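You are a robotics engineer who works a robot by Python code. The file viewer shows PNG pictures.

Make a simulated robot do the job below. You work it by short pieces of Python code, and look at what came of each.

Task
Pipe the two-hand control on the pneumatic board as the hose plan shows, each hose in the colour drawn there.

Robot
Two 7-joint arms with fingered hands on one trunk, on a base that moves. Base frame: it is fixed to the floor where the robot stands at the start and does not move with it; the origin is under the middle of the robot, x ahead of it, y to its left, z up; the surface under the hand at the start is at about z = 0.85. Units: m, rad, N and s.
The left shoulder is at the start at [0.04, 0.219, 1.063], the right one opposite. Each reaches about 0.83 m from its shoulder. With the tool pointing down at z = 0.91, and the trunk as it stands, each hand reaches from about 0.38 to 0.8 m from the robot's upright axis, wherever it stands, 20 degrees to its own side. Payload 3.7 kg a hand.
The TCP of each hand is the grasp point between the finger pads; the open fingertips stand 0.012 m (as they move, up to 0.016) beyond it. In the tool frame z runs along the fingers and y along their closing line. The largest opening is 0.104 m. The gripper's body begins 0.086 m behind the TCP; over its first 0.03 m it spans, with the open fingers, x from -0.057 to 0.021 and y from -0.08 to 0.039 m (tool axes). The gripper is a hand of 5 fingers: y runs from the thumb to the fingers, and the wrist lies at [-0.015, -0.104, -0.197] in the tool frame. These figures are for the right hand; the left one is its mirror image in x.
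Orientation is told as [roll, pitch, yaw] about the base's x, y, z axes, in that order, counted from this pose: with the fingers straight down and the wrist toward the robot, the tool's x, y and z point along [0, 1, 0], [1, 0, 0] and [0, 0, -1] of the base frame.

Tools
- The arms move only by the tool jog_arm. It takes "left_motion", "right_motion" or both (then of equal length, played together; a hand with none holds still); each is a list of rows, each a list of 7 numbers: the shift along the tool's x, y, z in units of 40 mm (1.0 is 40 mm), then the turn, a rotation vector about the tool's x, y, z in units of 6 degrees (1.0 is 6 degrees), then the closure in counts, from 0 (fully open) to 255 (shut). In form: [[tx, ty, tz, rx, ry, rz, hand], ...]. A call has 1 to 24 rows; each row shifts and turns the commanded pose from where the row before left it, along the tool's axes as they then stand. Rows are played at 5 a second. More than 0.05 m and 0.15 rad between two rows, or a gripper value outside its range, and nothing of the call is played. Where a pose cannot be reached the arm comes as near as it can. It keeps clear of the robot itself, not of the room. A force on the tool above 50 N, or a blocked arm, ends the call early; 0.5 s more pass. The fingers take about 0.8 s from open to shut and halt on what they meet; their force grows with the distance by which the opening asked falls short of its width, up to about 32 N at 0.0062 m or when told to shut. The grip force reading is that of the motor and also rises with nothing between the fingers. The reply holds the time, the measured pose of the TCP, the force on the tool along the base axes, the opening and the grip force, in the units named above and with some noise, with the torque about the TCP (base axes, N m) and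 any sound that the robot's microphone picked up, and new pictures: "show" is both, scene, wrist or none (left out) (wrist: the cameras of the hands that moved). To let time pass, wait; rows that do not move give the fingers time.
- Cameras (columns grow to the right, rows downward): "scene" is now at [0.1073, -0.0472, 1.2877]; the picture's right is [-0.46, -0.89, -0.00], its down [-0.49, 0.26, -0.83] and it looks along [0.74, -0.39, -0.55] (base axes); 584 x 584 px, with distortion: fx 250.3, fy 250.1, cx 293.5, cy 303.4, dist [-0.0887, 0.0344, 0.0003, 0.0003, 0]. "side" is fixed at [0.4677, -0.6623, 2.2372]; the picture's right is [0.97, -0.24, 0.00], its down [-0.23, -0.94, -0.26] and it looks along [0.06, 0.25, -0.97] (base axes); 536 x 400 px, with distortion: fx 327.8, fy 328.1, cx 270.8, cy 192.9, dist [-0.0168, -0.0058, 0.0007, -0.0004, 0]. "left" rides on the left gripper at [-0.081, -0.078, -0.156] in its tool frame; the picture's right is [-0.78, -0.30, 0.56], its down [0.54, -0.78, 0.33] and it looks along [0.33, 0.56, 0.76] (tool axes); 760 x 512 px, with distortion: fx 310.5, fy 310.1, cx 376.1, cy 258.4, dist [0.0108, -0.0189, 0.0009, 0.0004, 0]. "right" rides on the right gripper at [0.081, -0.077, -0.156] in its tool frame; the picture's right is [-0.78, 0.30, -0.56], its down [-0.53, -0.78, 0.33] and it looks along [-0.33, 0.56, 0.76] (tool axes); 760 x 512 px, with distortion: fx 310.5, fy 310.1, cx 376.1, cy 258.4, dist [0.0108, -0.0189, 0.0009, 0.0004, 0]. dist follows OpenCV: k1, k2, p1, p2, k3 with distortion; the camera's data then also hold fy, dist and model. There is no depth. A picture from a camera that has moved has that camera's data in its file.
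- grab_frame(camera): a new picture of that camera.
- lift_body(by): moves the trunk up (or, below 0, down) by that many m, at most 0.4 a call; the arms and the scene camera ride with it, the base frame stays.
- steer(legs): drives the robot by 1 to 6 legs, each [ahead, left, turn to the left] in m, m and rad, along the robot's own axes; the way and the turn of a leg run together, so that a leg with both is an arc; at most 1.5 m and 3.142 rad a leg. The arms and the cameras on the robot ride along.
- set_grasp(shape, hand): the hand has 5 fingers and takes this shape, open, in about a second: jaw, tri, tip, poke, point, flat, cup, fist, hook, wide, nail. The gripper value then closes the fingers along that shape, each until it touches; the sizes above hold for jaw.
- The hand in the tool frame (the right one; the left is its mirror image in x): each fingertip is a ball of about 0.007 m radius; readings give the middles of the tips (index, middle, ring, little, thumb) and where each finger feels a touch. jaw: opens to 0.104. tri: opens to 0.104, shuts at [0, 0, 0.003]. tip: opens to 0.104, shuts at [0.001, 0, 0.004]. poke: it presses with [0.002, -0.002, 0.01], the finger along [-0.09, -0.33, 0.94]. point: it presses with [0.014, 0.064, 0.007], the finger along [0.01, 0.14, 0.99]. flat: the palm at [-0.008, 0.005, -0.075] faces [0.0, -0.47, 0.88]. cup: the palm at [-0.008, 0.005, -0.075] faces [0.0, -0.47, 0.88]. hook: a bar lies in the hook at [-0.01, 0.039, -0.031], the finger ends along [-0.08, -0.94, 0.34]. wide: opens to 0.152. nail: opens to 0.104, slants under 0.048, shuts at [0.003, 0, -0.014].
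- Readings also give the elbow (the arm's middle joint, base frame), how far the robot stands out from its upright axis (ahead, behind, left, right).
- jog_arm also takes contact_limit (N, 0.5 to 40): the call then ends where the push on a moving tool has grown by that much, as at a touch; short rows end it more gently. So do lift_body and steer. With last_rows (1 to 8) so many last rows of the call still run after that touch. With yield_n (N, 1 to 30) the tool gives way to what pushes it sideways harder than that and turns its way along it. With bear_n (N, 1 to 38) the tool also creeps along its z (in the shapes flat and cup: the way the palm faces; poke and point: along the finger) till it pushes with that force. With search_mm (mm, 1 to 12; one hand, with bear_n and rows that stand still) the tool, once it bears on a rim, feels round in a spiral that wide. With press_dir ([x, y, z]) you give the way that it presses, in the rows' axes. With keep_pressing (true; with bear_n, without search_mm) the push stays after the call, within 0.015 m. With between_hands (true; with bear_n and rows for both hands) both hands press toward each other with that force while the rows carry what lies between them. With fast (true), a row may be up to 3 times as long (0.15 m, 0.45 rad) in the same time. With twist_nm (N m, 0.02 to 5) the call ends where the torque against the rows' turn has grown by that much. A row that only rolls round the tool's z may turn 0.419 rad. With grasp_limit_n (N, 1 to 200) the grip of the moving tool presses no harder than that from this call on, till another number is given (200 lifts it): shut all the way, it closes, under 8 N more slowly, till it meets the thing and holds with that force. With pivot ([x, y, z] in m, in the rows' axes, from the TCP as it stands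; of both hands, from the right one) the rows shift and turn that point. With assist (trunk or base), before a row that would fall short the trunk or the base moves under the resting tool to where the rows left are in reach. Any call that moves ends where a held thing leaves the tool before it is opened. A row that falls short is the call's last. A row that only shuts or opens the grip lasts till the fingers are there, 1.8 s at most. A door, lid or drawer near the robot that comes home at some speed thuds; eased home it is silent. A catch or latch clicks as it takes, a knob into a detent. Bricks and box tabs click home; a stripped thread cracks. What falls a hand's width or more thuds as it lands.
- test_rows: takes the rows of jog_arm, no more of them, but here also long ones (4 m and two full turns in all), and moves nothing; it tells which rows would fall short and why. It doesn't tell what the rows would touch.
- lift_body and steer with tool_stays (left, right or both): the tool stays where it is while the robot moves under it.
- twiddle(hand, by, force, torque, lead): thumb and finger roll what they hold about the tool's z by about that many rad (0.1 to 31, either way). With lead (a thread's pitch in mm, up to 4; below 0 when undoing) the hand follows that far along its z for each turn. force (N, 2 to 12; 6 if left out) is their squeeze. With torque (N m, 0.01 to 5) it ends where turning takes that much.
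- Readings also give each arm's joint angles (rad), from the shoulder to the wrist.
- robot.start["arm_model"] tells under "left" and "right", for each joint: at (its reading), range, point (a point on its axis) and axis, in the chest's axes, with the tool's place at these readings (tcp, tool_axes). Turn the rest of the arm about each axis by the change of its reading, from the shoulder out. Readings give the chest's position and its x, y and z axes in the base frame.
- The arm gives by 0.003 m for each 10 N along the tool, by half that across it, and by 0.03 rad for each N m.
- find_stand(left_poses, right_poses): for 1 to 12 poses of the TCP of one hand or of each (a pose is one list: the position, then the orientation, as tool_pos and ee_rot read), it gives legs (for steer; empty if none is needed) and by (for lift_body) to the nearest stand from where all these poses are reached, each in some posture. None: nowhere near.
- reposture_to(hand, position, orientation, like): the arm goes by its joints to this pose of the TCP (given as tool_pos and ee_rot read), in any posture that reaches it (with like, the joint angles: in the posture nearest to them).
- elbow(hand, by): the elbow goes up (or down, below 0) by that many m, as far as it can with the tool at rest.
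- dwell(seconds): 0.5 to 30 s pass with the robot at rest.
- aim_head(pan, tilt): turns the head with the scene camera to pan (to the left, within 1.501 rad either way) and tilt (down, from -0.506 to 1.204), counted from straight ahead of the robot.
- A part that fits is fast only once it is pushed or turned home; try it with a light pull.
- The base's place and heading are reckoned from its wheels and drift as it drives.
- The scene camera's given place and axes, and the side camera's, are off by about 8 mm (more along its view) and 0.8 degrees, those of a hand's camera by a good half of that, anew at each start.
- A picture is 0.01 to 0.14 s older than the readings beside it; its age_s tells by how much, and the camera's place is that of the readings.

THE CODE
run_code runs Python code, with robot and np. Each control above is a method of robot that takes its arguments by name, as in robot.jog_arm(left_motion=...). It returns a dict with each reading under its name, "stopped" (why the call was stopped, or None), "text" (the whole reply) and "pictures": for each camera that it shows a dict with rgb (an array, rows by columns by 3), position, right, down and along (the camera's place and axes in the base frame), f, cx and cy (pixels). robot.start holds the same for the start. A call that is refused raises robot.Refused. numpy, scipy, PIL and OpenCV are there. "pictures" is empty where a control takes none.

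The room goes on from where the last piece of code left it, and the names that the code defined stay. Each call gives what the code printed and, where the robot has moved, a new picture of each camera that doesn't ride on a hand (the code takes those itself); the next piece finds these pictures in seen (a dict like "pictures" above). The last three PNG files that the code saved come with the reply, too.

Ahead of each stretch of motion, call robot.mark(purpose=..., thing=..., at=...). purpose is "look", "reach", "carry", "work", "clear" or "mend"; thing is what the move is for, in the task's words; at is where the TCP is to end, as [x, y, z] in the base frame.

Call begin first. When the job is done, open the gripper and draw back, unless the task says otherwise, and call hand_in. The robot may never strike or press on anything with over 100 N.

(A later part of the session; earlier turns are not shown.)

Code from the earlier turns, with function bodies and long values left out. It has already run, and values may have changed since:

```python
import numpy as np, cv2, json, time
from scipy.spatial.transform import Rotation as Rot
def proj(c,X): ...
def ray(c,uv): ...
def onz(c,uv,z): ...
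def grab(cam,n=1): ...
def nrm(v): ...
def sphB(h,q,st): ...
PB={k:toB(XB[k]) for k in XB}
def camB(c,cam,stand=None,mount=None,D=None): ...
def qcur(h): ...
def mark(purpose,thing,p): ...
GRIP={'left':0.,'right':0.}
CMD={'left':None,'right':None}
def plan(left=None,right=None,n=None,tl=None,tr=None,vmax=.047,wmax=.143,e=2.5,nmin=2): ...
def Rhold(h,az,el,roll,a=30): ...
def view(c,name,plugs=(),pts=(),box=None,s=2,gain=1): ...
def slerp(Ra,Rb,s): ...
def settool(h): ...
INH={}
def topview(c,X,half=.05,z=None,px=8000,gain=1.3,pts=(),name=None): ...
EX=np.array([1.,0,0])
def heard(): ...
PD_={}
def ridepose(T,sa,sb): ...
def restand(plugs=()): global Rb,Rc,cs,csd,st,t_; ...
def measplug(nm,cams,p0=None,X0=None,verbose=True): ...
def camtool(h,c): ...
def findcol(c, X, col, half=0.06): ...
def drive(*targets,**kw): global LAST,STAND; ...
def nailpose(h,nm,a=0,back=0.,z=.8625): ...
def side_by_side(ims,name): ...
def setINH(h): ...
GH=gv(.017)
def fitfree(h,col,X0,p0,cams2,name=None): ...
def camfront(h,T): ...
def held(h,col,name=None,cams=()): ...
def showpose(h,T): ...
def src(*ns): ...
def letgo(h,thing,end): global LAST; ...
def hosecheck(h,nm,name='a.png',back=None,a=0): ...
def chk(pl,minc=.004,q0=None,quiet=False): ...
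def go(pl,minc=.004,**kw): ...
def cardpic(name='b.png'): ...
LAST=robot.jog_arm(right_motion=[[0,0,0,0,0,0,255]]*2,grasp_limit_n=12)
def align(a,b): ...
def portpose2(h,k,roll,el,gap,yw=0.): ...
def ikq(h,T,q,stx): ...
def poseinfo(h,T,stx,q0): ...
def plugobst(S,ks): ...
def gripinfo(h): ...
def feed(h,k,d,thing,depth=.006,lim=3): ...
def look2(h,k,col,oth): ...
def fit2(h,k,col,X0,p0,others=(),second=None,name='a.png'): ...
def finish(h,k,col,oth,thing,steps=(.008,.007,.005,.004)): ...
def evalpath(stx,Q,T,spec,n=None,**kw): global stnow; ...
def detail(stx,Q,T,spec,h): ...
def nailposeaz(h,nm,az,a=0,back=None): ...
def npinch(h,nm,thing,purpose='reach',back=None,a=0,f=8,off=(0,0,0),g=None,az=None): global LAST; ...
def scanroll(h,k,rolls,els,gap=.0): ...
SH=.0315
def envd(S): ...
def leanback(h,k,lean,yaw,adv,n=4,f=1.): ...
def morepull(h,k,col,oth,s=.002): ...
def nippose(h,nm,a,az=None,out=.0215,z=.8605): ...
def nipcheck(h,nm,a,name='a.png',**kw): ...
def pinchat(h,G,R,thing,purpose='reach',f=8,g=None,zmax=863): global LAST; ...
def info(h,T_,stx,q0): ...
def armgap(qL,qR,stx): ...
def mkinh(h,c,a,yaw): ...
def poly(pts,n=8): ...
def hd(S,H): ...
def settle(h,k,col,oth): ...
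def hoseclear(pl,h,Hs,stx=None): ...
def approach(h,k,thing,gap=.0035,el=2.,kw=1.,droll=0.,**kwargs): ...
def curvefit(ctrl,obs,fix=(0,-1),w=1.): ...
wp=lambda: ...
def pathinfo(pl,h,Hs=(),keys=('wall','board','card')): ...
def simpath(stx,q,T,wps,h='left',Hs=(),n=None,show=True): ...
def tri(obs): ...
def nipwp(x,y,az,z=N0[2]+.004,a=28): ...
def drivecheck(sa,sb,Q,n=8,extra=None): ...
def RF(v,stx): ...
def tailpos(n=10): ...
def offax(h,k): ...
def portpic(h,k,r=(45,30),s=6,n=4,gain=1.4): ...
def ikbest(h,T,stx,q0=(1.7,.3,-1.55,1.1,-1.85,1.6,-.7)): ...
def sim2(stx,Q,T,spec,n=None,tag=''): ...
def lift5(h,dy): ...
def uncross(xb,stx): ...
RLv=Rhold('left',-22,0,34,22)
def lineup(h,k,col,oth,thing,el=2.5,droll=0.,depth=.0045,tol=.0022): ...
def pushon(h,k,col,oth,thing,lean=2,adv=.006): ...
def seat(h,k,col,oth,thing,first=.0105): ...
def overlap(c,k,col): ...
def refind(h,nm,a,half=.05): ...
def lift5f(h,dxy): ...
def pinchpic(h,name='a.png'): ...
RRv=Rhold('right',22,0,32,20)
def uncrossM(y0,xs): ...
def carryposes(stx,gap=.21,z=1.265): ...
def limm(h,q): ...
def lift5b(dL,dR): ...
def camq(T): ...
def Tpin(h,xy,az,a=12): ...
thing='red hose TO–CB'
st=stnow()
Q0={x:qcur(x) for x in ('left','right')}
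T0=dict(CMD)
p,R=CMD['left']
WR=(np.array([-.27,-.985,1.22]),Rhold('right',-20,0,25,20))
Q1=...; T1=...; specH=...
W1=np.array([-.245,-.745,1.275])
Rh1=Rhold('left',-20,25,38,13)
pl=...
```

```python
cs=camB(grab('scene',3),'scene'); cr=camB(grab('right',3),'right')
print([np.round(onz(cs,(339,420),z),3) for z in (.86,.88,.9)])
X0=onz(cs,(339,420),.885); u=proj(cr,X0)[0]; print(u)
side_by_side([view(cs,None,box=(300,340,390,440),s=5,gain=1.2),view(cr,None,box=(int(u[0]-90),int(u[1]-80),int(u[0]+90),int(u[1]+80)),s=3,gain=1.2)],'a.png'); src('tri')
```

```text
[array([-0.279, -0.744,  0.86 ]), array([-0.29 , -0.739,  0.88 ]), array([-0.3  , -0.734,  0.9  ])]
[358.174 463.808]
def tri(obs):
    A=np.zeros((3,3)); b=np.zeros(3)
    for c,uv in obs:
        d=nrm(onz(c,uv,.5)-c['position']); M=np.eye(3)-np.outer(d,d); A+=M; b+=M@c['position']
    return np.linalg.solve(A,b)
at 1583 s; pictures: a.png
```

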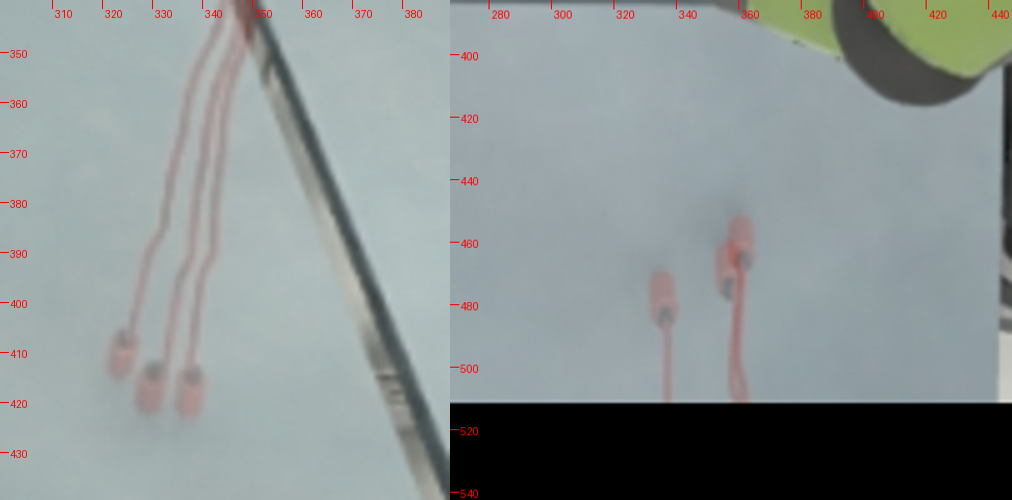

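```python
W2=np.array([-.285,-.465,1.02]); R2=Rhold('left',42,0,20,13)
pl=plan(left=[(np.array([-.255,-.765,1.245]),slerp(Rh1,R2,.06),255),(np.array([-.265,-.69,1.195]),slerp(Rh1,R2,.3),255),(np.array([-.277,-.57,1.11]),slerp(Rh1,R2,.68),255),(W2,R2,255)],tl=[.17,.42,.73,1],n=24)
mark('carry',thing,W2); go(pl,quiet=True); print(LAST['stopped'],heard()); gripinfo('left'); held('left','r')
cs=camB(grab('scene',3),'scene'); cr=camB(grab('right',3),'right')
r_=findcol(cs,np.array([-.29,-.73,.857]),'r',half=.1); print(r_)
side_by_side([topview(cs,np.array([-.28,-.66,.85]),.16,z=.856,px=1700,gain=1.2),topview(cr,np.array([-.28,-.66,.85]),.16,z=.856,px=1700,gain=1.2)],'a.png')
```

```text
rows 24
left card 0.137 gus 0.206 board 0.273 table 0.154 wall 0.335 other 0.135 chest 0.098 -err -0.000 lim 0.052
None []
   sep 12.9 gf 6.4 touch None
  plug in tool [-31.5  -2.8  -1.1] a 12.8 yaw -3.8 boot end - pads [-7.1 -0.5  4.3] [105]
(array([-0.281, -0.755,  0.857]), array([-0.534,  0.846,  0.   ]))
at 1590 s; pictures: scene, side, a.png
```

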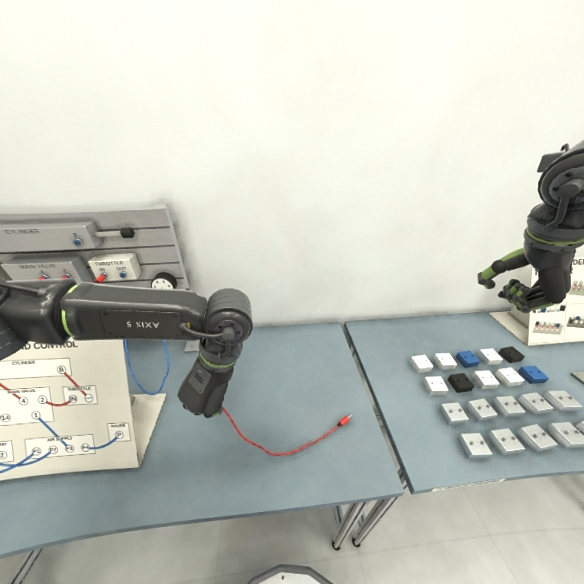

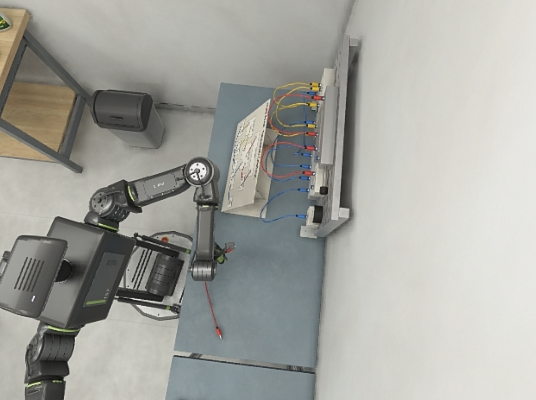

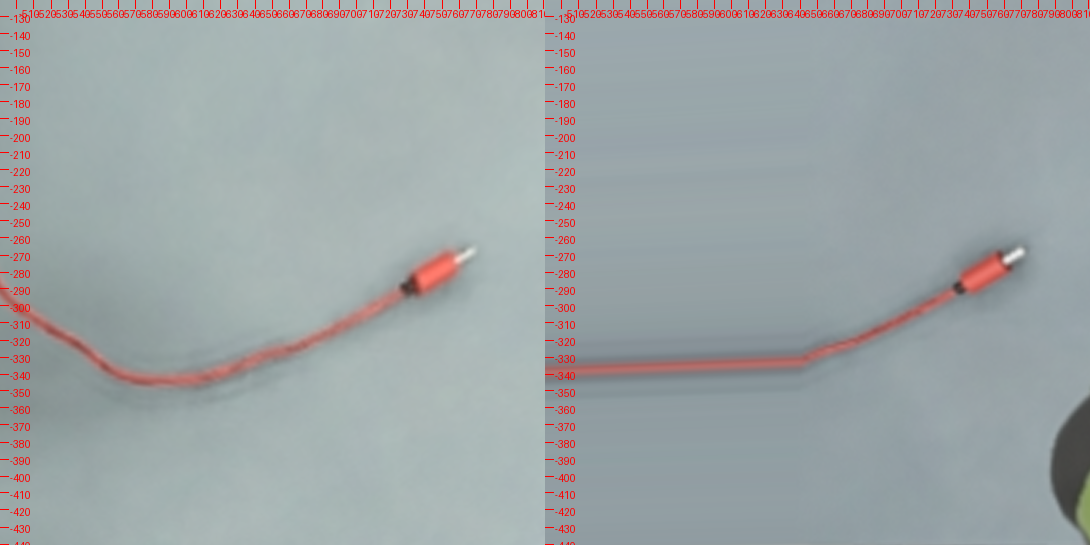

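```python
PB['r3a']=r_[0]; PD_['r3a']=-r_[1] if r_[1][1]>0 else r_[1]; measplug('r3a',[cs,cr])
GR,RR=nailpose('right','r3a',a=12,back=SH); HR=GR+[0,0,.024]; print(HR)
pl=plan(right=[(np.array([-.27,-.83,1.04]),slerp(CMD['right'][1],RR,.6),GH),(HR+[.005,-.012,.05],RR,GH),(HR,RR,GH)],tr=[.5,.85,1],n=15)
mark('reach',thing,HR); go(pl,quiet=True); print(LAST['stopped'],heard(),qcur('right').round(2),armgap(qcur('left'),qcur('right'),st))
hosecheck('right','r3a','a.png',a=12); gripinfo('left')
```

```text
r3a [-281.  -757.1  857. ] az -59.4 moved 2.6
[-0.295 -0.731  0.872]
rows 15
right card 0.290 gus 0.353 board 0.346 table 0.010 wall 0.282 other 0.063 chest 0.100 -err -0.000 lim 0.176
None [] [ 1.5   0.01 -2.07  1.16 -1.33  1.75  0.5 ] 0.08116485519626783
r3a [-283.2 -756.1  857. ] az -59.0 moved 2.4
  to go [ -3.1   1.2 -21.9] turn 0.6
   sep 12.9 gf 6.4 touch None
at 1594 s; pictures: scene, side, a.png
```

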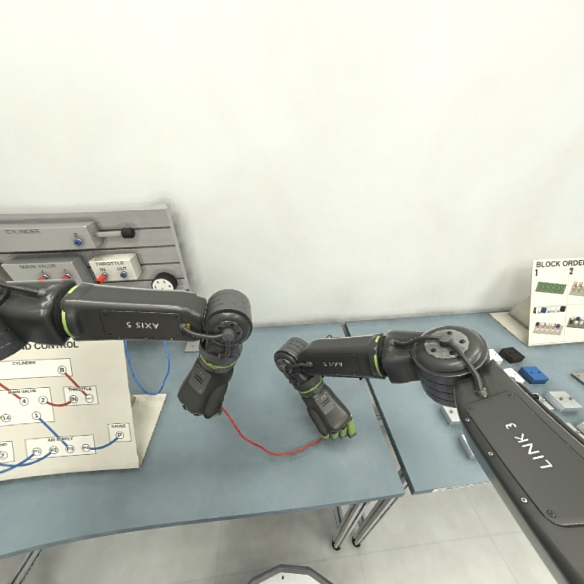

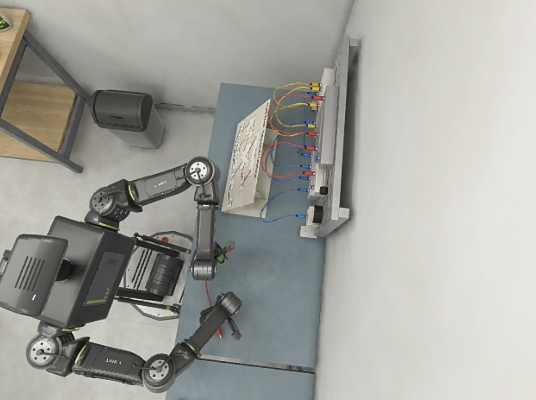

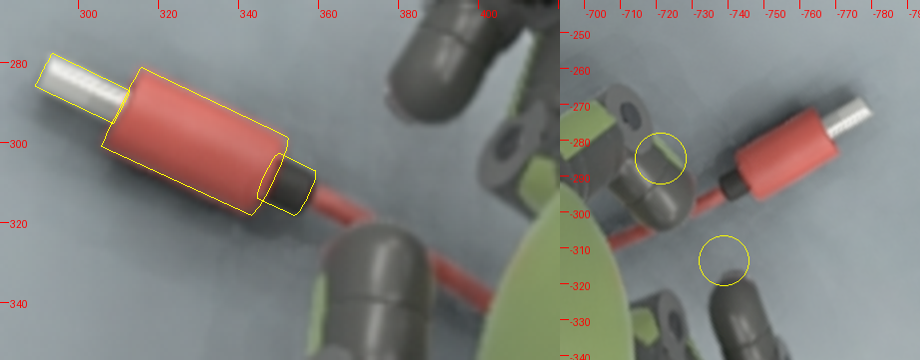

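```python
npinch('right','r3a',thing,a=12,back=.032); gripinfo('right')
lift5f('right',[0,.004]); gripinfo('right'); held('right','r','a.png'); pinchpic('right','b.png'); gripinfo('left')
```

```text
down: [857.2 858.6] [0.2 0.4 0.9] stopped  shut: [856.9 859.3] [-0.  -0.   2.9] gf 2.2
   sep 13.6 gf 2.2 touch [[0.0004, 0.0074, -0.0063], None, None, None, [-0.0016, -0.0054, -0.0071]]
   sep 14.4 gf 6.4 touch None
  plug in tool [31.3  3.  -0.4] a 22.4 yaw 6.3 boot end - pads [9.7 0.9 2.5] [99]
   sep 12.9 gf 6.2 touch None
at 1600 s; pictures: scene, side, a.png, b.png
```

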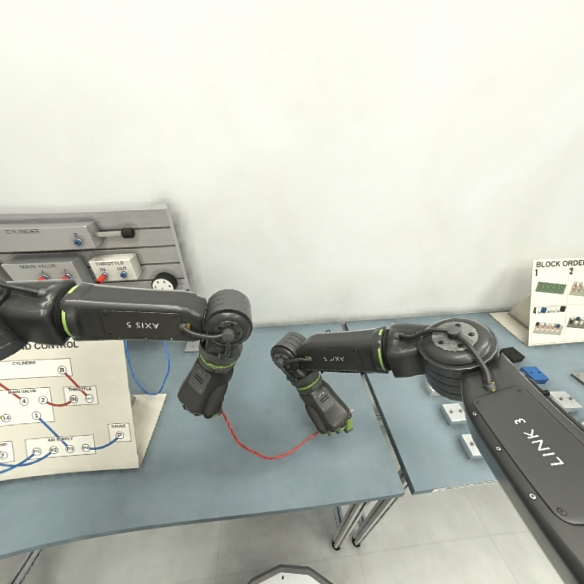

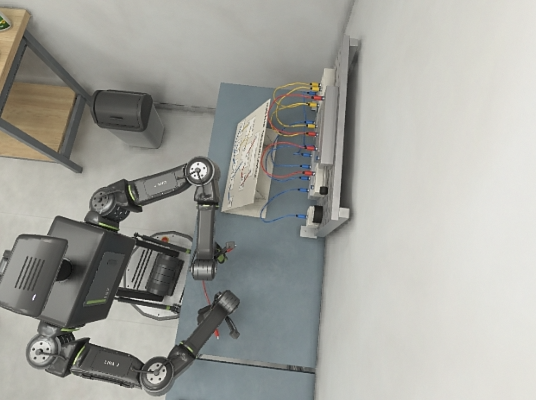

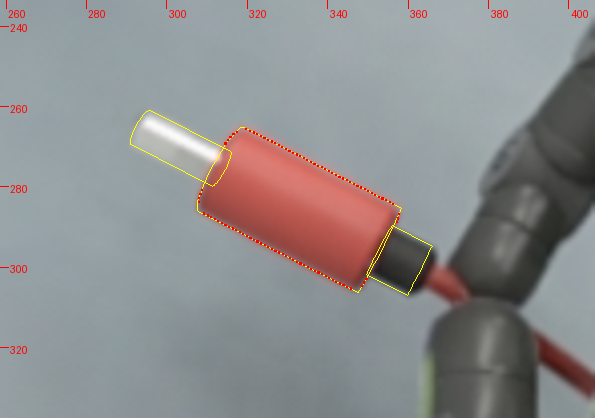

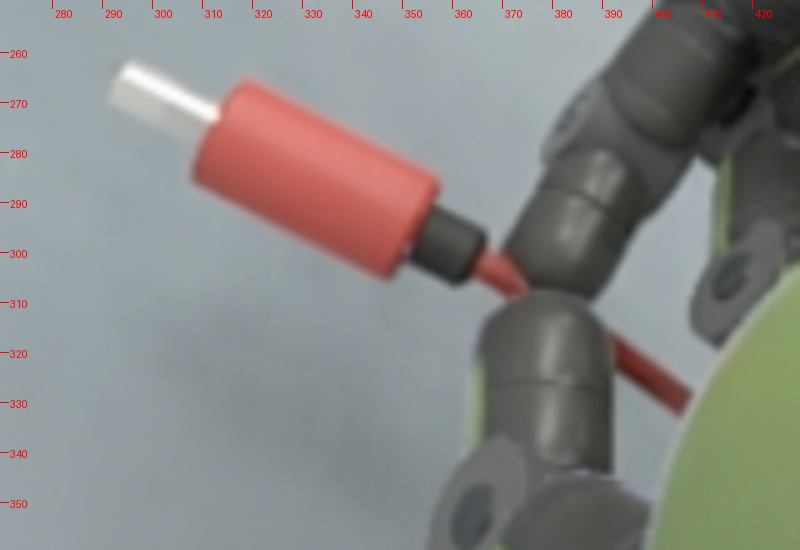

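```python
h='right'; k='TO'
INH['right']=mkinh('right',(31.3,2.5,-1.0),19,5)
s0=(0,0,0,st[3]); cL=ridepose((np.array([.555,.06,1.285]),RLv),s0,st); cR=ridepose((np.array([.55,-.15,1.275]),RRv),s0,st)
pL,RL=CMD['left']; pR,RR=CMD['right']; print(pL,pR,cL[0],cR[0])
Q0={x:qcur(x) for x in ('left','right')}; T0=dict(CMD)
specC=dict(left=[(pL*.55+cL[0]*.45+[-.01,0,-.015],slerp(RL,cL[1],.45),255),(cL[0],cL[1],255)],right=[(pR*.55+cR[0]*.45+[-.01,-.005,.015],slerp(RR,cR[1],.5),255),(cR[0],cR[1],255)],tl=[.45,1],tr=[.45,1])
Q1,T1=sim2(st,Q0,T0,specC,tag='carry'); pl=plan(**specC,n=20); print(np.linalg.norm(pl['left']['P']-pl['right']['P'],axis=1).round(3))
for S5 in ((-.699,-.10,.08,st[3]),(-.699,-.13,.10,st[3]),(-.699,-.16,.10,st[3])):
    Tr={x:ridepose(T1[x],st,S5) for x in T1}; print(S5[:3],{x:Tr[x][0].round(3) for x in Tr})
    Tp=portpose2(h,k,30,3,.024); Te=portpose2(h,k,30,-2,-.018)
    Q2,T2=sim2(S5,Q1,Tr,dict(right=[(Tp[0]+[-.02,0,.06],slerp(Tr['right'][1],Tp[1],.7),255),(Tp[0],Tp[1],255),(Te[0],Te[1],255)],tr=[.4,.7,1]),tag='  port')
print(camfront(h,Tp),camfront(h,Te))
```

```text
[-0.285 -0.465  1.02 ] [-0.299 -0.725  0.893] [-0.155 -0.611  1.285] [-0.195 -0.817  1.275]
carry rows 13
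    l card 0.159 gus 0.210 board 0.262 table 0.159 wall 0.218 other 0.046 chest 0.130 -err -0.000 lim 0.238 [ 2.06  0.35 -1.48  1.22 -1.45  1.74 -0.84]
    r card 0.290 gus 0.360 board 0.347 table 0.041 wall 0.261 other 0.046 chest 0.103 -err -0.000 lim 0.229 [ 2.12  0.57 -1.61  1.32 -1.39  1.71 -1.  ]
[0.29  0.288 0.283 0.277 0.271 0.265 0.26  0.255 0.251 0.247 0.243 0.239 0.235 0.232 0.228 0.225 0.221 0.217 0.214 0.211 0.21 ]
(-0.699, -0.1, 0.08) {'left': array([-0.151,  0.004,  1.285]), 'right': array([-0.139, -0.206,  1.275])}
  port rows 8
    r card 0.054 gus 0.156 board 0.016 table 0.263 wall 0.104 other 0.135 chest 0.136 -err -0.000 lim 0.311 [ 1.88  0.38 -1.77  1.04 -1.57  1.52 -0.73]
(-0.699, -0.13, 0.1) {'left': array([-0.153, -0.015,  1.285]), 'right': array([-0.137, -0.224,  1.275])}
  port rows 8
    r card 0.054 gus 0.156 board 0.016 table 0.263 wall 0.104 other 0.117 chest 0.131 -err -0.000 lim 0.312 [ 1.88  0.34 -1.77  1.03 -1.56  1.52 -0.69]
(-0.699, -0.16, 0.1) {'left': array([-0.153, -0.045,  1.285]), 'right': array([-0.137, -0.254,  1.275])}
  port rows 8
    r card 0.054 gus 0.156 board 0.016 table 0.263 wall 0.104 other 0.088 chest 0.121 -err -0.000 lim 0.313 [ 1.87  0.25 -1.77  0.96 -1.55  1.53 -0.67]
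[-0.067 -0.22   1.322] [-0.009 -0.22   1.325]
at 1600 s; pictures: none, as the robot has not moved
```

```python
pl=plan(**specC,n=20); mark('carry',thing,cR[0]); go(pl,quiet=True); print(LAST['stopped'],heard()); gripinfo('left'); gripinfo('right')
held('left','r'); held('right','r')
okL=INH['left'][0]; okR=INH['right'][0]
S5=(-.700,-.125,.09,st[3]); print(drivecheck(st,S5,{x:qcur(x) for x in ('left','right')}))
f=lambda h_:(lambda a:(a[0,1]-a[4,1])*1000)(np.array(LAST[h_+'_fingertips']))
assert f('left')>11 and f('right')>11
mark('carry',thing,ridepose(CMD['right'],st,S5)[0])
drive((-.718,-.35,-.04),S5[:3]); restand(); settool('left'); settool('right'); gripinfo('left'); gripinfo('right')
held('left','r'); held('right','r'); print({x:CMD[x][0].round(3) for x in CMD})
cl=camB(grab('left',3),'left'); cr=camB(grab('right',3),'right'); view(cl,'a.png',gain=1.1,s=1.5); view(cr,'b.png',gain=1.1,s=1.5)
```

```text
rows 20
left card 0.158 gus 0.209 board 0.262 table 0.157 wall 0.218 other 0.046 chest 0.128 -err -0.000 lim 0.236
right card 0.288 gus 0.357 board 0.346 table 0.037 wall 0.261 other 0.046 chest 0.104 -err -0.000 lim 0.229
None []
   sep 12.9 gf 6.5 touch None
   sep 14.4 gf 6.4 touch None
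  plug in tool [-31.9  -3.1  -2. ] a 13.3 yaw -2.8 boot end - pads [-7.6 -1.2  3.1] [104]
  plug in tool [31.1  6.3  0.4] a 5.5 yaw 5.1 boot end - pads [8.  4.7 9.2] [99]
{'l.card': 0.163, 'l.gus': 0.302, 'l.board': 0.133, 'l.table': 0.363, 'l.wall': 0.217, 'r.card': 0.161, 'r.gus': 0.294, 'r.board': 0.127, 'r.table': 0.365, 'r.wall': 0.204}
stand [-0.693 -0.122  0.081  1.228] None []
  stand fit n 15 shift [-2.   4.7 10. ] rms 0.06
  st [-0.694 -0.124  0.092  1.228]
   sep 12.9 gf 6.3 touch None
   sep 14.4 gf 6.4 touch None
  plug in tool [-31.8  -3.   -1.5] a 13.6 yaw -2.9 boot end - pads [-7.5 -1.1  3.5] [103]
  plug in tool [30.4  7.   1.6] a 24.2 yaw 14.5 boot end - pads [9.5 1.9 4.1] [99]
{'left': array([-0.148, -0.018,  1.287]), 'right': array([-0.134, -0.233,  1.275])}
at 1624 s; pictures: scene, side, a.png, b.png
```

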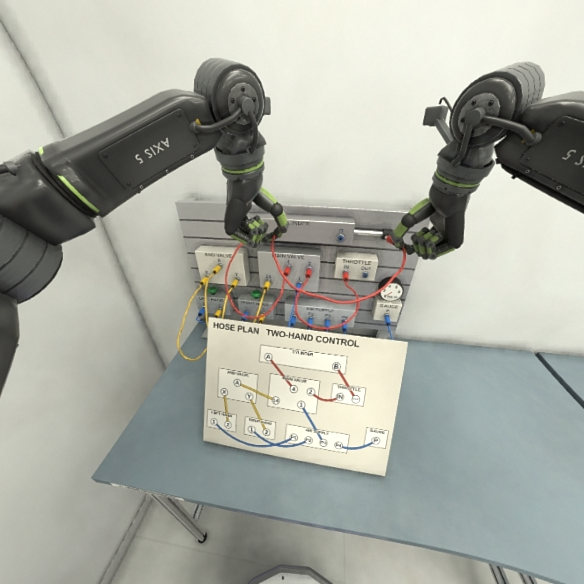

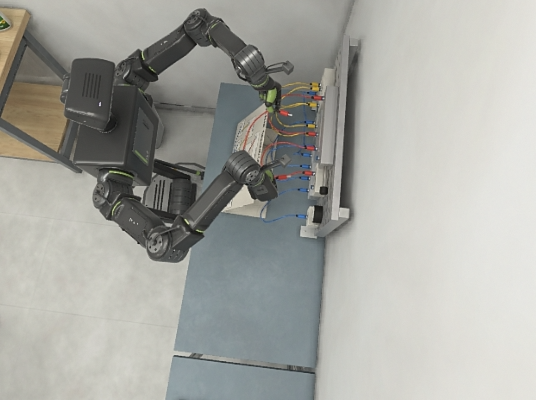

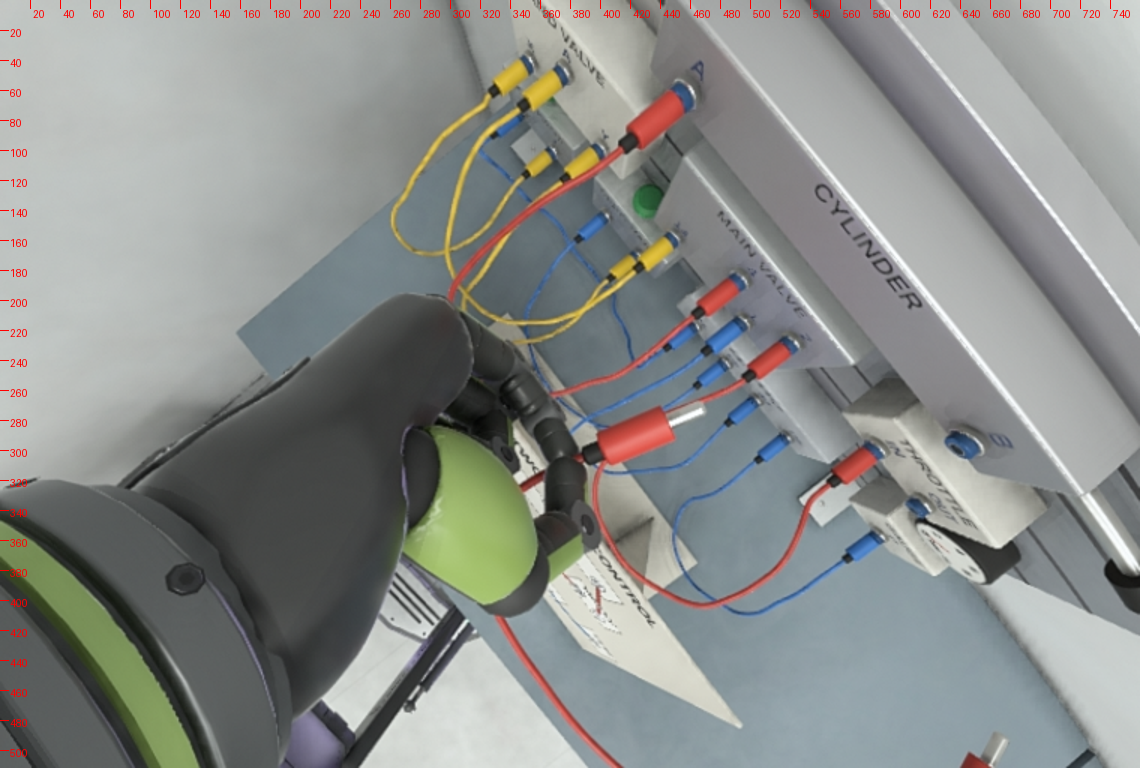

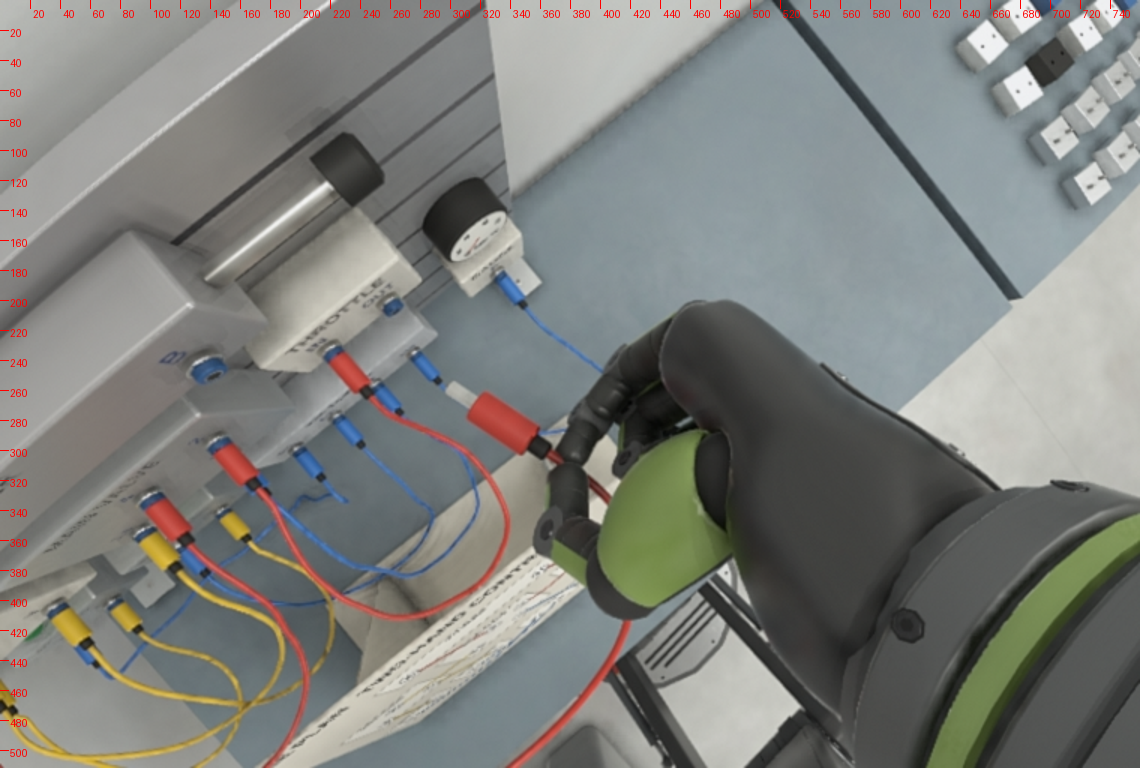

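```python
def dense(P,n=8): P=np.array(P,float)/1.5; return np.vstack([np.linspace(P[i],P[i+1],n,endpoint=False) for i in range(len(P)-1)]+[P[-1:]])
def stereo(ca,A,cb,B):
    out=[]; j0=0; rb=[ray(cb,u) for u in B]
    for u in A:
        ra=ray(ca,u); ds=[abs((cb['position']-ca['position'])@nrm(np.cross(ra,r))) for r in rb]; j=j0+int(np.argmin(ds[j0:j0+28])); j0=j; out.append(np.r_[tri([(ca,u),(cb,B[j])]),ds[j]])
    return np.array(out)
A=np.array([(830,483),(808,510),(797,545),(780,575),(745,597),(705,605),(660,593),(620,560),(598,515),(598,470)])/1.5
B=dense([(370,393),(385,412),(420,428),(460,445),(490,480),(506,520),(495,565),(460,595),(410,615),(360,610),(320,590),(295,550),(275,510),(258,487)])
HT=stereo(cl,A,cr,B); print((HT*1000).round(0))
cs=camB(grab('scene',4),'scene')
for a0,y0 in ((24,14),(15,9)):
    Xi,pi=mkinh('right',(30.5,6.5,1),a0,y0); T_=CMD['right']; fitfree('right','r',T_[0]+T_[1]@Xi,T_[1]@pi,[cs],'a.png')
```

```text
[[ -31. -160. 1142.    1.]
 [ -55. -163. 1146.    1.]
 [ -76. -174. 1152.    2.]
 [ -98. -185. 1149.    1.]
 [-128. -184. 1146.    2.]
 [-153. -175. 1139.    1.]
 [-174. -152. 1131.    0.]
 [-189. -132. 1085.    0.]
 [-177.  -86. 1107.    1.]
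 [-153.  -56. 1116.    1.]]
  plug in tool [30.4  7.   1.7] a 25.1 yaw 14.9 boot end - pads [9.7 1.8 3.9] [99, 13]
  plug in tool [30.4  7.   1.6] a 25.0 yaw 14.9 boot end - pads [9.7 1.8 3.9] [99, 13]
at 1624 s; pictures: a.png
```

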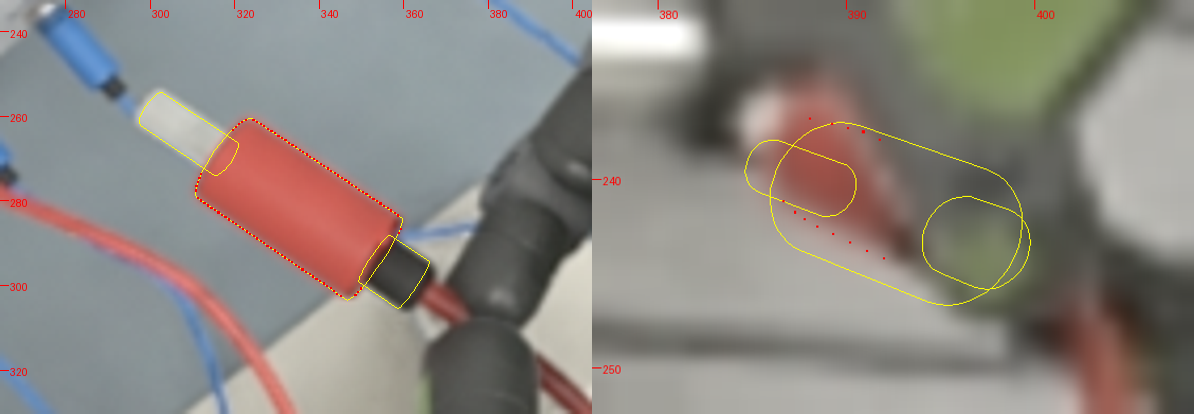

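```python
HTp=HT[:7,:3]; HTp=np.vstack([np.linspace(HTp[i],HTp[i+1],5) for i in range(len(HTp)-1)])
INH['right']=mkinh('right',(30.6,6.0,.3),18,10); oth=('CB',)
for roll in (28,35,42,48):
    s=''
    for gap,el in ((.032,3),(.015,3),(0,2),(-.018,-2)):
        T=portpose2(h,k,roll,el,gap); q,e=ikbest(h,T,st,q0=qcur(h)); S=sphB(h,q,st); d_=envd(S); s+=' | hose %.3f board %.3f card %.3f'%(hd(S,HTp),d_['board'],d_['card'])
    print(roll,s,camfront(h,T),'e%.3f'%np.max(np.abs(e)),q.round(2))
ct_=camtool('left',grab('left',1))
Tp=portpose2(h,k,40,3,.03); qR,_=ikbest(h,Tp,st,q0=qcur(h))
for V in ((np.array([-.135,-.03,1.265]),Rhold('left',-20,0,30,20)),(np.array([-.13,-.045,1.26]),Rhold('left',-15,0,30,20)),(np.array([-.125,-.05,1.27]),Rhold('left',-10,0,32,20))):
    c=camq(V); q,e=ikbest('left',V,st,q0=qcur('left')); print(proj(c,np.array([PB['TO'],PB['TO']-EX*.07])).round().tolist(),overlap(c,'TO','r'),'gap %.3f'%armgap(q,qR,st),'e%.3f'%np.max(np.abs(e)),np.linalg.norm(V[0]-Tp[0]).round(3),envd(sphB('left',q,st))['board'].round(3))
```

```text
28  | hose -0.003 board 0.057 card 0.052 | hose 0.004 board 0.042 card 0.067 | hose 0.011 board 0.029 card 0.080 | hose 0.016 board 0.017 card 0.101 [-0.014 -0.212  1.328] e0.000 [ 1.88  0.37 -1.75  1.1  -1.61  1.51 -0.75]
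35  | hose -0.002 board 0.057 card 0.050 | hose 0.005 board 0.041 card 0.063 | hose 0.012 board 0.029 card 0.076 | hose 0.016 board 0.017 card 0.097 [-0.014 -0.234  1.326] e0.000 [ 1.86  0.43 -1.71  1.13 -1.57  1.45 -0.74]
42  | hose -0.001 board 0.057 card 0.046 | hose 0.006 board 0.041 card 0.059 | hose 0.011 board 0.029 card 0.072 | hose 0.016 board 0.017 card 0.093 [-0.014 -0.256  1.322] e0.000 [ 1.83  0.49 -1.66  1.17 -1.52  1.39 -0.73]
48  | hose -0.002 board 0.057 card 0.042 | hose 0.006 board 0.042 card 0.055 | hose 0.011 board 0.029 card 0.069 | hose 0.017 board 0.018 card 0.090 [-0.014 -0.275  1.316] e0.000 [ 1.8   0.54 -1.63  1.2  -1.48  1.33 -0.73]
[[625.0, 336.0], [569.0, 387.0]] {} gap 0.152 e0.000 0.222 0.114
[[610.0, 349.0], [549.0, 395.0]] {} gap 0.139 e0.000 0.206 0.12
[[586.0, 357.0], [523.0, 395.0]] {} gap 0.135 e0.000 0.207 0.121
at 1624 s; pictures: none, as the robot has not moved
```

```python
Tp=portpose2(h,k,35,3,.021); Tp=(Tp[0]+[0,-.003,.005],Tp[1]); showpose(h,Tp)
VL=(np.array([-.128,-.045,1.262]),Rhold('left',-15,0,30,20))
pl=plan(right=[(Tp[0]+[-.012,-.012,.06],slerp(CMD['right'][1],Tp[1],.75),255),(Tp[0],Tp[1],255)],tr=[.55,1],left=[(VL[0],VL[1],255)],tl=[1],n=11)
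print(hoseclear(pl,h,[HTp]).ravel().round(3))
mark('carry',thing,Tp[0]); go(pl,quiet=True); print(LAST['stopped'],heard()); gripinfo('left'); gripinfo('right')
d=settle(h,k,'r',oth); print(INH[h])
```

```text
camera [-0.069 -0.238  1.328] at engagement x -0.043 plug dir [ 0.999 -0.     0.052]
Traceback (most recent call last):
  File "code586", line 3, in <module>
    pl=plan(right=[(Tp[0]+[-.012,-.012,.06],slerp(CMD['right'][1],Tp[1],.75),255),(Tp[0],Tp[1],255)],tr=[.55,1],left=[(VL[0],VL[1],255)],tl=[1],n=11)
TypeError: dense() takes from 1 to 2 positional arguments but 5 were given
at 1624 s; pictures: none, as the robot has not moved
```

```python
dense2=dense
import inspect, dis, gc, linecache, types
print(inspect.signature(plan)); 
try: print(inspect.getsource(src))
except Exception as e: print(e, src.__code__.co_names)
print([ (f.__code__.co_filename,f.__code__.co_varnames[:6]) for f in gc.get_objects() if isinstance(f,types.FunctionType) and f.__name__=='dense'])
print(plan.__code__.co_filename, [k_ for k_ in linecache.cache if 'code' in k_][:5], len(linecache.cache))
dis.dis(plan)
```

```text
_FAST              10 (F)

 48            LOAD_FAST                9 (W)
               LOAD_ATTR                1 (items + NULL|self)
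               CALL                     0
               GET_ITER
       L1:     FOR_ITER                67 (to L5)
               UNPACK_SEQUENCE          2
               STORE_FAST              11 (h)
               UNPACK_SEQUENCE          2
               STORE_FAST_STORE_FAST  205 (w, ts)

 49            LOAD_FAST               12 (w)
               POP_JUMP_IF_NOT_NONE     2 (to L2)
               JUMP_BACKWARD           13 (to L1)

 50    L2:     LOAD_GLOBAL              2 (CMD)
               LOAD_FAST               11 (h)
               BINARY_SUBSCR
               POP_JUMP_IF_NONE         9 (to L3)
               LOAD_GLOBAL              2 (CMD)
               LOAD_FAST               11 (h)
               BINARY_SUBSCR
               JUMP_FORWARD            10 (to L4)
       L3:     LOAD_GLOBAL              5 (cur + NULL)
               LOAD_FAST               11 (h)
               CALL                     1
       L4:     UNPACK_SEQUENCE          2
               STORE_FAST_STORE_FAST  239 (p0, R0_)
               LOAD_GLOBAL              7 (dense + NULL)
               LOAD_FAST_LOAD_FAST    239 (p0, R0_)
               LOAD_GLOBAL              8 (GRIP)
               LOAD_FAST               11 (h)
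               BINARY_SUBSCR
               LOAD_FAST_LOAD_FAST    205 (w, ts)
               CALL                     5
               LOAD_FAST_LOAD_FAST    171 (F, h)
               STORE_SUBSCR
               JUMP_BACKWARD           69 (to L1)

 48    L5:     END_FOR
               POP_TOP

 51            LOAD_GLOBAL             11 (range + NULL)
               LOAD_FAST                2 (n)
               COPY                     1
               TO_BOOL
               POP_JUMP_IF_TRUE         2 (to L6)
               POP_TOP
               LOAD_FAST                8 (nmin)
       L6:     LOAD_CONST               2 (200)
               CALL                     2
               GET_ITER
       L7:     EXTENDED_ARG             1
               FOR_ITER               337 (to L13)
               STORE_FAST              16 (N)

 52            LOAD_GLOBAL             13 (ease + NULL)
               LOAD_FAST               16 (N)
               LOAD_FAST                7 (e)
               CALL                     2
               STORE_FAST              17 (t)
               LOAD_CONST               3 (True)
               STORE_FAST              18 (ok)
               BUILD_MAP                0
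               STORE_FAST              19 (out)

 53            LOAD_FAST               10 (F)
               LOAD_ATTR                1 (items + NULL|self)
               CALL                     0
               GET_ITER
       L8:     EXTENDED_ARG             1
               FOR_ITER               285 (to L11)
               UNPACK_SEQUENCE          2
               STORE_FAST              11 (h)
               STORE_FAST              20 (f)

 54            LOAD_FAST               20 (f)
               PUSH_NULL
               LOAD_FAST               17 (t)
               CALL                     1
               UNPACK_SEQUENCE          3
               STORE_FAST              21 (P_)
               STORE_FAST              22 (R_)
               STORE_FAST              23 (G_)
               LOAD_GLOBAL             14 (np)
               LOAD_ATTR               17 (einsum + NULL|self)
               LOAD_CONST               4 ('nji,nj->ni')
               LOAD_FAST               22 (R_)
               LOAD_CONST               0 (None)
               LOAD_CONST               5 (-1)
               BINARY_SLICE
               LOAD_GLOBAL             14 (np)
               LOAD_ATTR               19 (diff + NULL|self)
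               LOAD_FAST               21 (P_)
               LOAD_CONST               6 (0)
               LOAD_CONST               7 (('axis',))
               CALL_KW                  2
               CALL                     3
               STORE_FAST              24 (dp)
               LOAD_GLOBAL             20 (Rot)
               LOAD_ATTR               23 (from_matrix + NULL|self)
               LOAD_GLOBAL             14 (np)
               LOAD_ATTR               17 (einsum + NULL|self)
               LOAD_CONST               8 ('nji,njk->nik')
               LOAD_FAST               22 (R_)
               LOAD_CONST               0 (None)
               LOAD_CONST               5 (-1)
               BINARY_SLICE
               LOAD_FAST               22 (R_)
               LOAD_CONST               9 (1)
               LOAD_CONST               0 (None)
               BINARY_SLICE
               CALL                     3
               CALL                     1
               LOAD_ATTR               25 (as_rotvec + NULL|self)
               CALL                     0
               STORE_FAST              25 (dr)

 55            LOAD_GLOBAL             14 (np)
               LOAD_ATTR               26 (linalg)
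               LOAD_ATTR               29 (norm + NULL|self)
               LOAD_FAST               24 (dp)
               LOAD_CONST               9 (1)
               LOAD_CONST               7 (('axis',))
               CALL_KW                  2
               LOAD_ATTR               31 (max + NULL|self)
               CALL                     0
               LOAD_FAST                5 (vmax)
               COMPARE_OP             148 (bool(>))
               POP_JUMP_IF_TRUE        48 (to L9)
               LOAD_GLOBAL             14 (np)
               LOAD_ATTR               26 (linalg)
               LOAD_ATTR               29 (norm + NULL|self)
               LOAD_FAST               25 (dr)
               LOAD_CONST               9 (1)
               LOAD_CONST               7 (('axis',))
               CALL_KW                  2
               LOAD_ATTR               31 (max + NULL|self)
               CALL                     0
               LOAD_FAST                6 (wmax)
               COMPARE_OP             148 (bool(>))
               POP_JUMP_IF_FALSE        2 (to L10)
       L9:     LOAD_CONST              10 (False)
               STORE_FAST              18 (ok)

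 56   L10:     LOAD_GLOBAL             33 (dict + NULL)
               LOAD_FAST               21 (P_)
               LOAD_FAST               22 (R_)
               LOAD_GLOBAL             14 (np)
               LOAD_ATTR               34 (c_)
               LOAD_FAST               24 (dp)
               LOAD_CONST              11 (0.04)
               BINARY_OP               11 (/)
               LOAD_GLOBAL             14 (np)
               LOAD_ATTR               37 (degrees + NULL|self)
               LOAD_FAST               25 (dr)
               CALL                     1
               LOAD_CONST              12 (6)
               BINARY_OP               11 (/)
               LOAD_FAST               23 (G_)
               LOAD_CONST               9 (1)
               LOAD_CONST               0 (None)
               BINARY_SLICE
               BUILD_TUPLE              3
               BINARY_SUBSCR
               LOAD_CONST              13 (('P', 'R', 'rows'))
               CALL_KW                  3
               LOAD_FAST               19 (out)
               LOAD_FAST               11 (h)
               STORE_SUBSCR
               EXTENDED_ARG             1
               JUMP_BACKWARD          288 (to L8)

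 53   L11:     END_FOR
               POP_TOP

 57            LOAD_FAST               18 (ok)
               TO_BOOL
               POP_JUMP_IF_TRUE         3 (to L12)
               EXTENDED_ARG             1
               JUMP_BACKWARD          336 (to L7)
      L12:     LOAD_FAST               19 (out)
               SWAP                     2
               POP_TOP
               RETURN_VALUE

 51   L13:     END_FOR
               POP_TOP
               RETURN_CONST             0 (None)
at 1624 s; pictures: none, as the robot has not moved
```

```python
from scipy.interpolate import PchipInterpolator
from scipy.spatial.transform import Slerp
def dense(p0,Ra,g0,w,ts=None):
    Ps=np.array([p0]+[x[0] for x in w]); Rs=Rot.from_matrix(np.array([Ra]+[x[1] for x in w])); Gs=np.array([g0]+[x[2] for x in w],float)
    if ts is None:
        c=np.maximum(np.linalg.norm(np.diff(Ps,axis=0),axis=1)/.047,(Rs[:-1].inv()*Rs[1:]).magnitude()/.143)+1e-6; ts=np.cumsum(c)/c.sum()
    ts=np.r_[0,ts]; fp=PchipInterpolator(ts,Ps,axis=0); fr=Slerp(ts,Rs)
    def f(t):
        t=np.clip(t,0,ts[-1]); return fp(t),fr(t).as_matrix(),np.interp(t,ts,Gs)
    return f
pl=plan(right=[(Tp[0]+[-.012,-.012,.06],slerp(CMD['right'][1],Tp[1],.75),255),(Tp[0],Tp[1],255)],tr=[.55,1],left=[(VL[0],VL[1],255)],tl=[1],n=11)
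print(pl['right']['P'].round(3)); print(pl['right']['rows'].round(2)); print(pl['left']['rows'].round(2)[[0,5,-1]]); print(np.abs(pl['right']['R'][-1]-Tp[1]).max(), GRIP)
print(hoseclear(pl,h,[HTp]).ravel().round(3)); chk(pl)
```

```text
[[-0.134 -0.233  1.275]
 [-0.131 -0.232  1.271]
 [-0.122 -0.23   1.26 ]
 [-0.11  -0.226  1.244]
 [-0.1   -0.223  1.228]
 [-0.092 -0.22   1.213]
 [-0.086 -0.216  1.198]
 [-0.082 -0.213  1.182]
 [-0.078 -0.21   1.167]
 [-0.075 -0.207  1.152]
 [-0.075 -0.205  1.142]
 [-0.074 -0.205  1.138]]
[[  0.05   0.07   0.09  -0.02   0.09   0.07 255.  ]
 [  0.14   0.19   0.28  -0.06   0.27   0.2  255.  ]
 [  0.17   0.25   0.4   -0.08   0.39   0.28 255.  ]
 [  0.12   0.23   0.39  -0.08   0.39   0.28 255.  ]
 [  0.07   0.21   0.39  -0.08   0.39   0.28 255.  ]
 [  0.     0.19   0.37  -0.08   0.38   0.27 255.  ]
 [ -0.04   0.17   0.36  -0.03   0.16   0.11 255.  ]
 [ -0.05   0.17   0.35  -0.03   0.16   0.11 255.  ]
 [ -0.08   0.16   0.34  -0.03   0.16   0.11 255.  ]
 [ -0.08   0.11   0.23  -0.02   0.11   0.08 255.  ]
 [ -0.03   0.04   0.08  -0.01   0.04   0.03 255.  ]]
[[ -0.01  -0.     0.03  -0.02   0.     0.   255.  ]
 [ -0.04  -0.01   0.11  -0.08   0.02   0.   255.  ]
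 [ -0.01  -0.     0.03  -0.02   0.     0.   255.  ]]
3.3306690738754696e-16 {'left': 255.0, 'right': 255.0}
[0.121 0.117 0.105 0.089 0.074 0.061 0.047 0.032 0.018 0.008 0.005 0.005]
rows 11
left card 0.145 gus 0.287 board 0.119 table 0.379 wall 0.195 other 0.124 chest 0.113 -err -0.000 lim 0.246
right card 0.062 gus 0.161 board 0.048 table 0.270 wall 0.164 other 0.124 chest 0.156 -err -0.000 lim 0.293
at 1624 s; pictures: none, as the robot has not moved
```

```python
mark('carry',thing,Tp[0]); go(pl,quiet=True); print(LAST['stopped'],heard()); gripinfo('left'); gripinfo('right')
d=settle(h,k,'r',oth); print(INH[h])
```

```text
rows 11
left card 0.145 gus 0.287 board 0.119 table 0.379 wall 0.195 other 0.124 chest 0.113 -err -0.000 lim 0.246
right card 0.062 gus 0.161 board 0.048 table 0.270 wall 0.164 other 0.124 chest 0.156 -err -0.000 lim 0.293
None []
   sep 12.9 gf 6.3 touch None
   sep 14.4 gf 6.3 touch None
   2-view: tip->port [21.4 -1.9 -4. ] dir [ 1.     0.007 -0.026] edges [100, 62] tips-plug [-32.7  -0.8  -0.6]
(array([0.032, 0.005, 0.   ]), array([0.907, 0.209, 0.365]))
at 1627 s; pictures: scene, side, a.png
```

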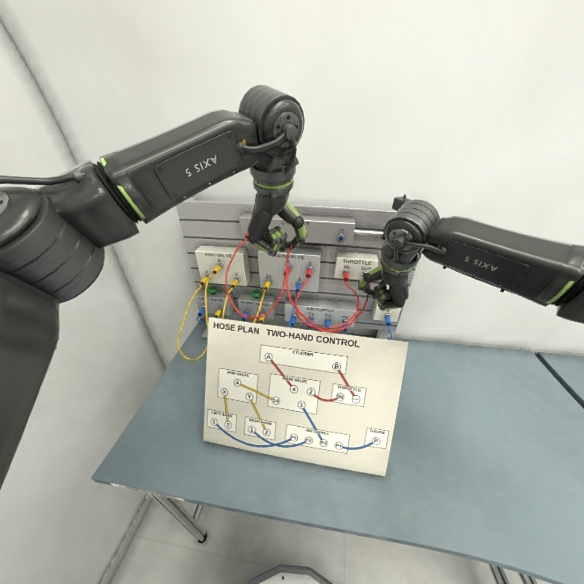

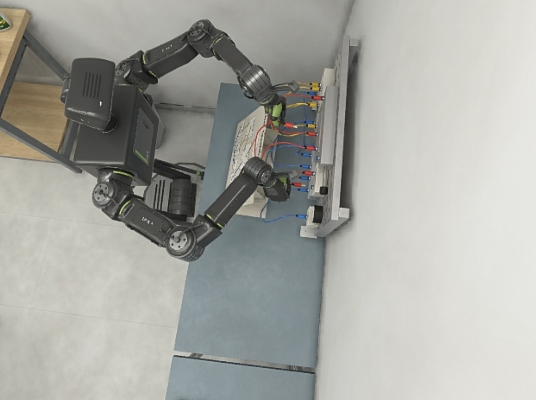

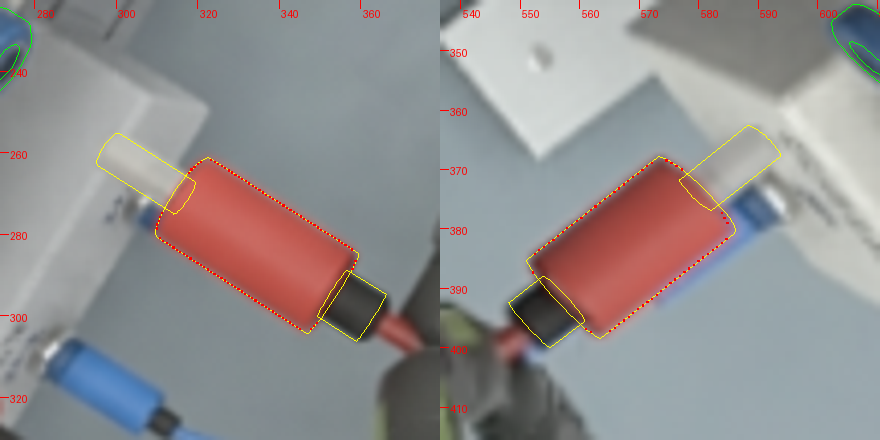

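```python
d=lineup(h,k,'r',oth,thing,el=1.)
```

```text
camera [-0.061 -0.235  1.321] at engagement x -0.052 plug dir [ 1.    -0.     0.017]
rows 3
right card 0.062 gus 0.156 board 0.034 table 0.263 wall 0.158 other 0.119 chest 0.157 -err -0.000 lim 0.599
   2-view: tip->port [ 4.8  1.3 -1.9] dir [0.999 0.005 0.042] edges [96, 62] tips-plug [-31.7  -1.   -1. ]
(array([ 0.3, -0.1,  0.7]), array([-0.001,  0.093,  0.005]))
at 1629 s; pictures: scene, side, a.png
```

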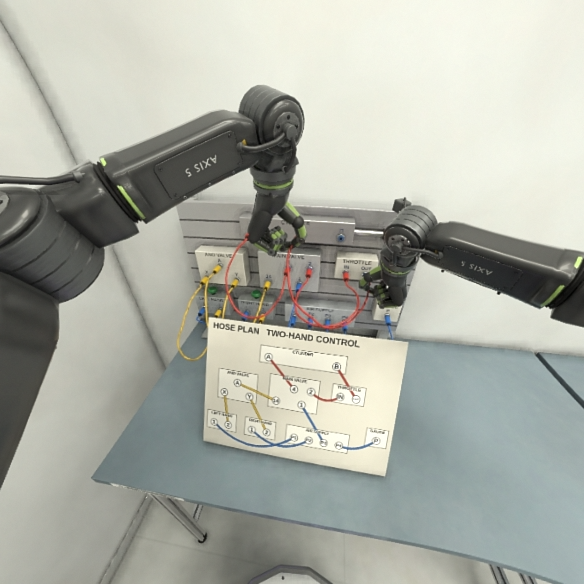

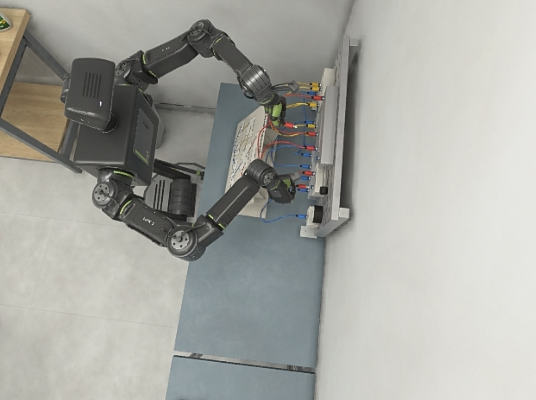

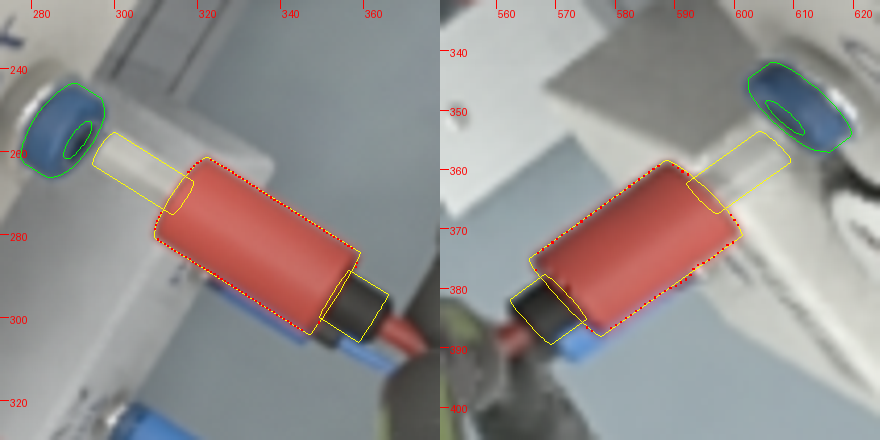

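```python
d1=d.copy(); d=settle(h,k,'r',oth); dm=(d+d1)/2
feed(h,k,dm*[1,.85,.85],thing,depth=.0045); print(LAST['stopped'])
if CMD[h] is None: settool(h)
d=look2(h,k,'r',oth)
```

```text
2-view: tip->port [ 4.7  1.3 -2. ] dir [0.999 0.005 0.042] edges [97, 62] tips-plug [-31.7  -1.   -1. ]
STOPPED stopped in row 9 (right hand): the force on the tool changed by as much as was asked; the commanded pose now lies on the row's line, as far along as the tool got
  ! right joints allow a turn about the tool's z of: [1.571, -4.189]
  ! stopped in row 9 (right hand): the force on the tool changed by as much as was asked; the commanded pose now lies on the row's line, as far along as the tool got
r p [ -49.1 -200.9 1131.3] F [-3.  -1.  -1.1] T [-0.05 -0.02  0.  ] w 0.0001 gf 11 q [ 1.85  0.53 -1.7   1.39 -1.72  1.38 -0.55] sw 98 dev [-0.   1.7 -1.6] 0.2deg
stopped in row 9 (right hand): the force on the tool changed by as much as was asked; the commanded pose now lies on the row's line, as far along as the tool got
   2-view: tip->port [-3.  -0.2  0.1] dir [0.999 0.    0.054] edges [98, 62] tips-plug [-30.9  -0.5  -0.9]
   (array([-3. , -1. , -1.1]), array([-0.065, -0.041,  0.07 ]))
   sep 11.0 gf 11.2 touch None
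at 1632 s; pictures: scene, side, a.png
```

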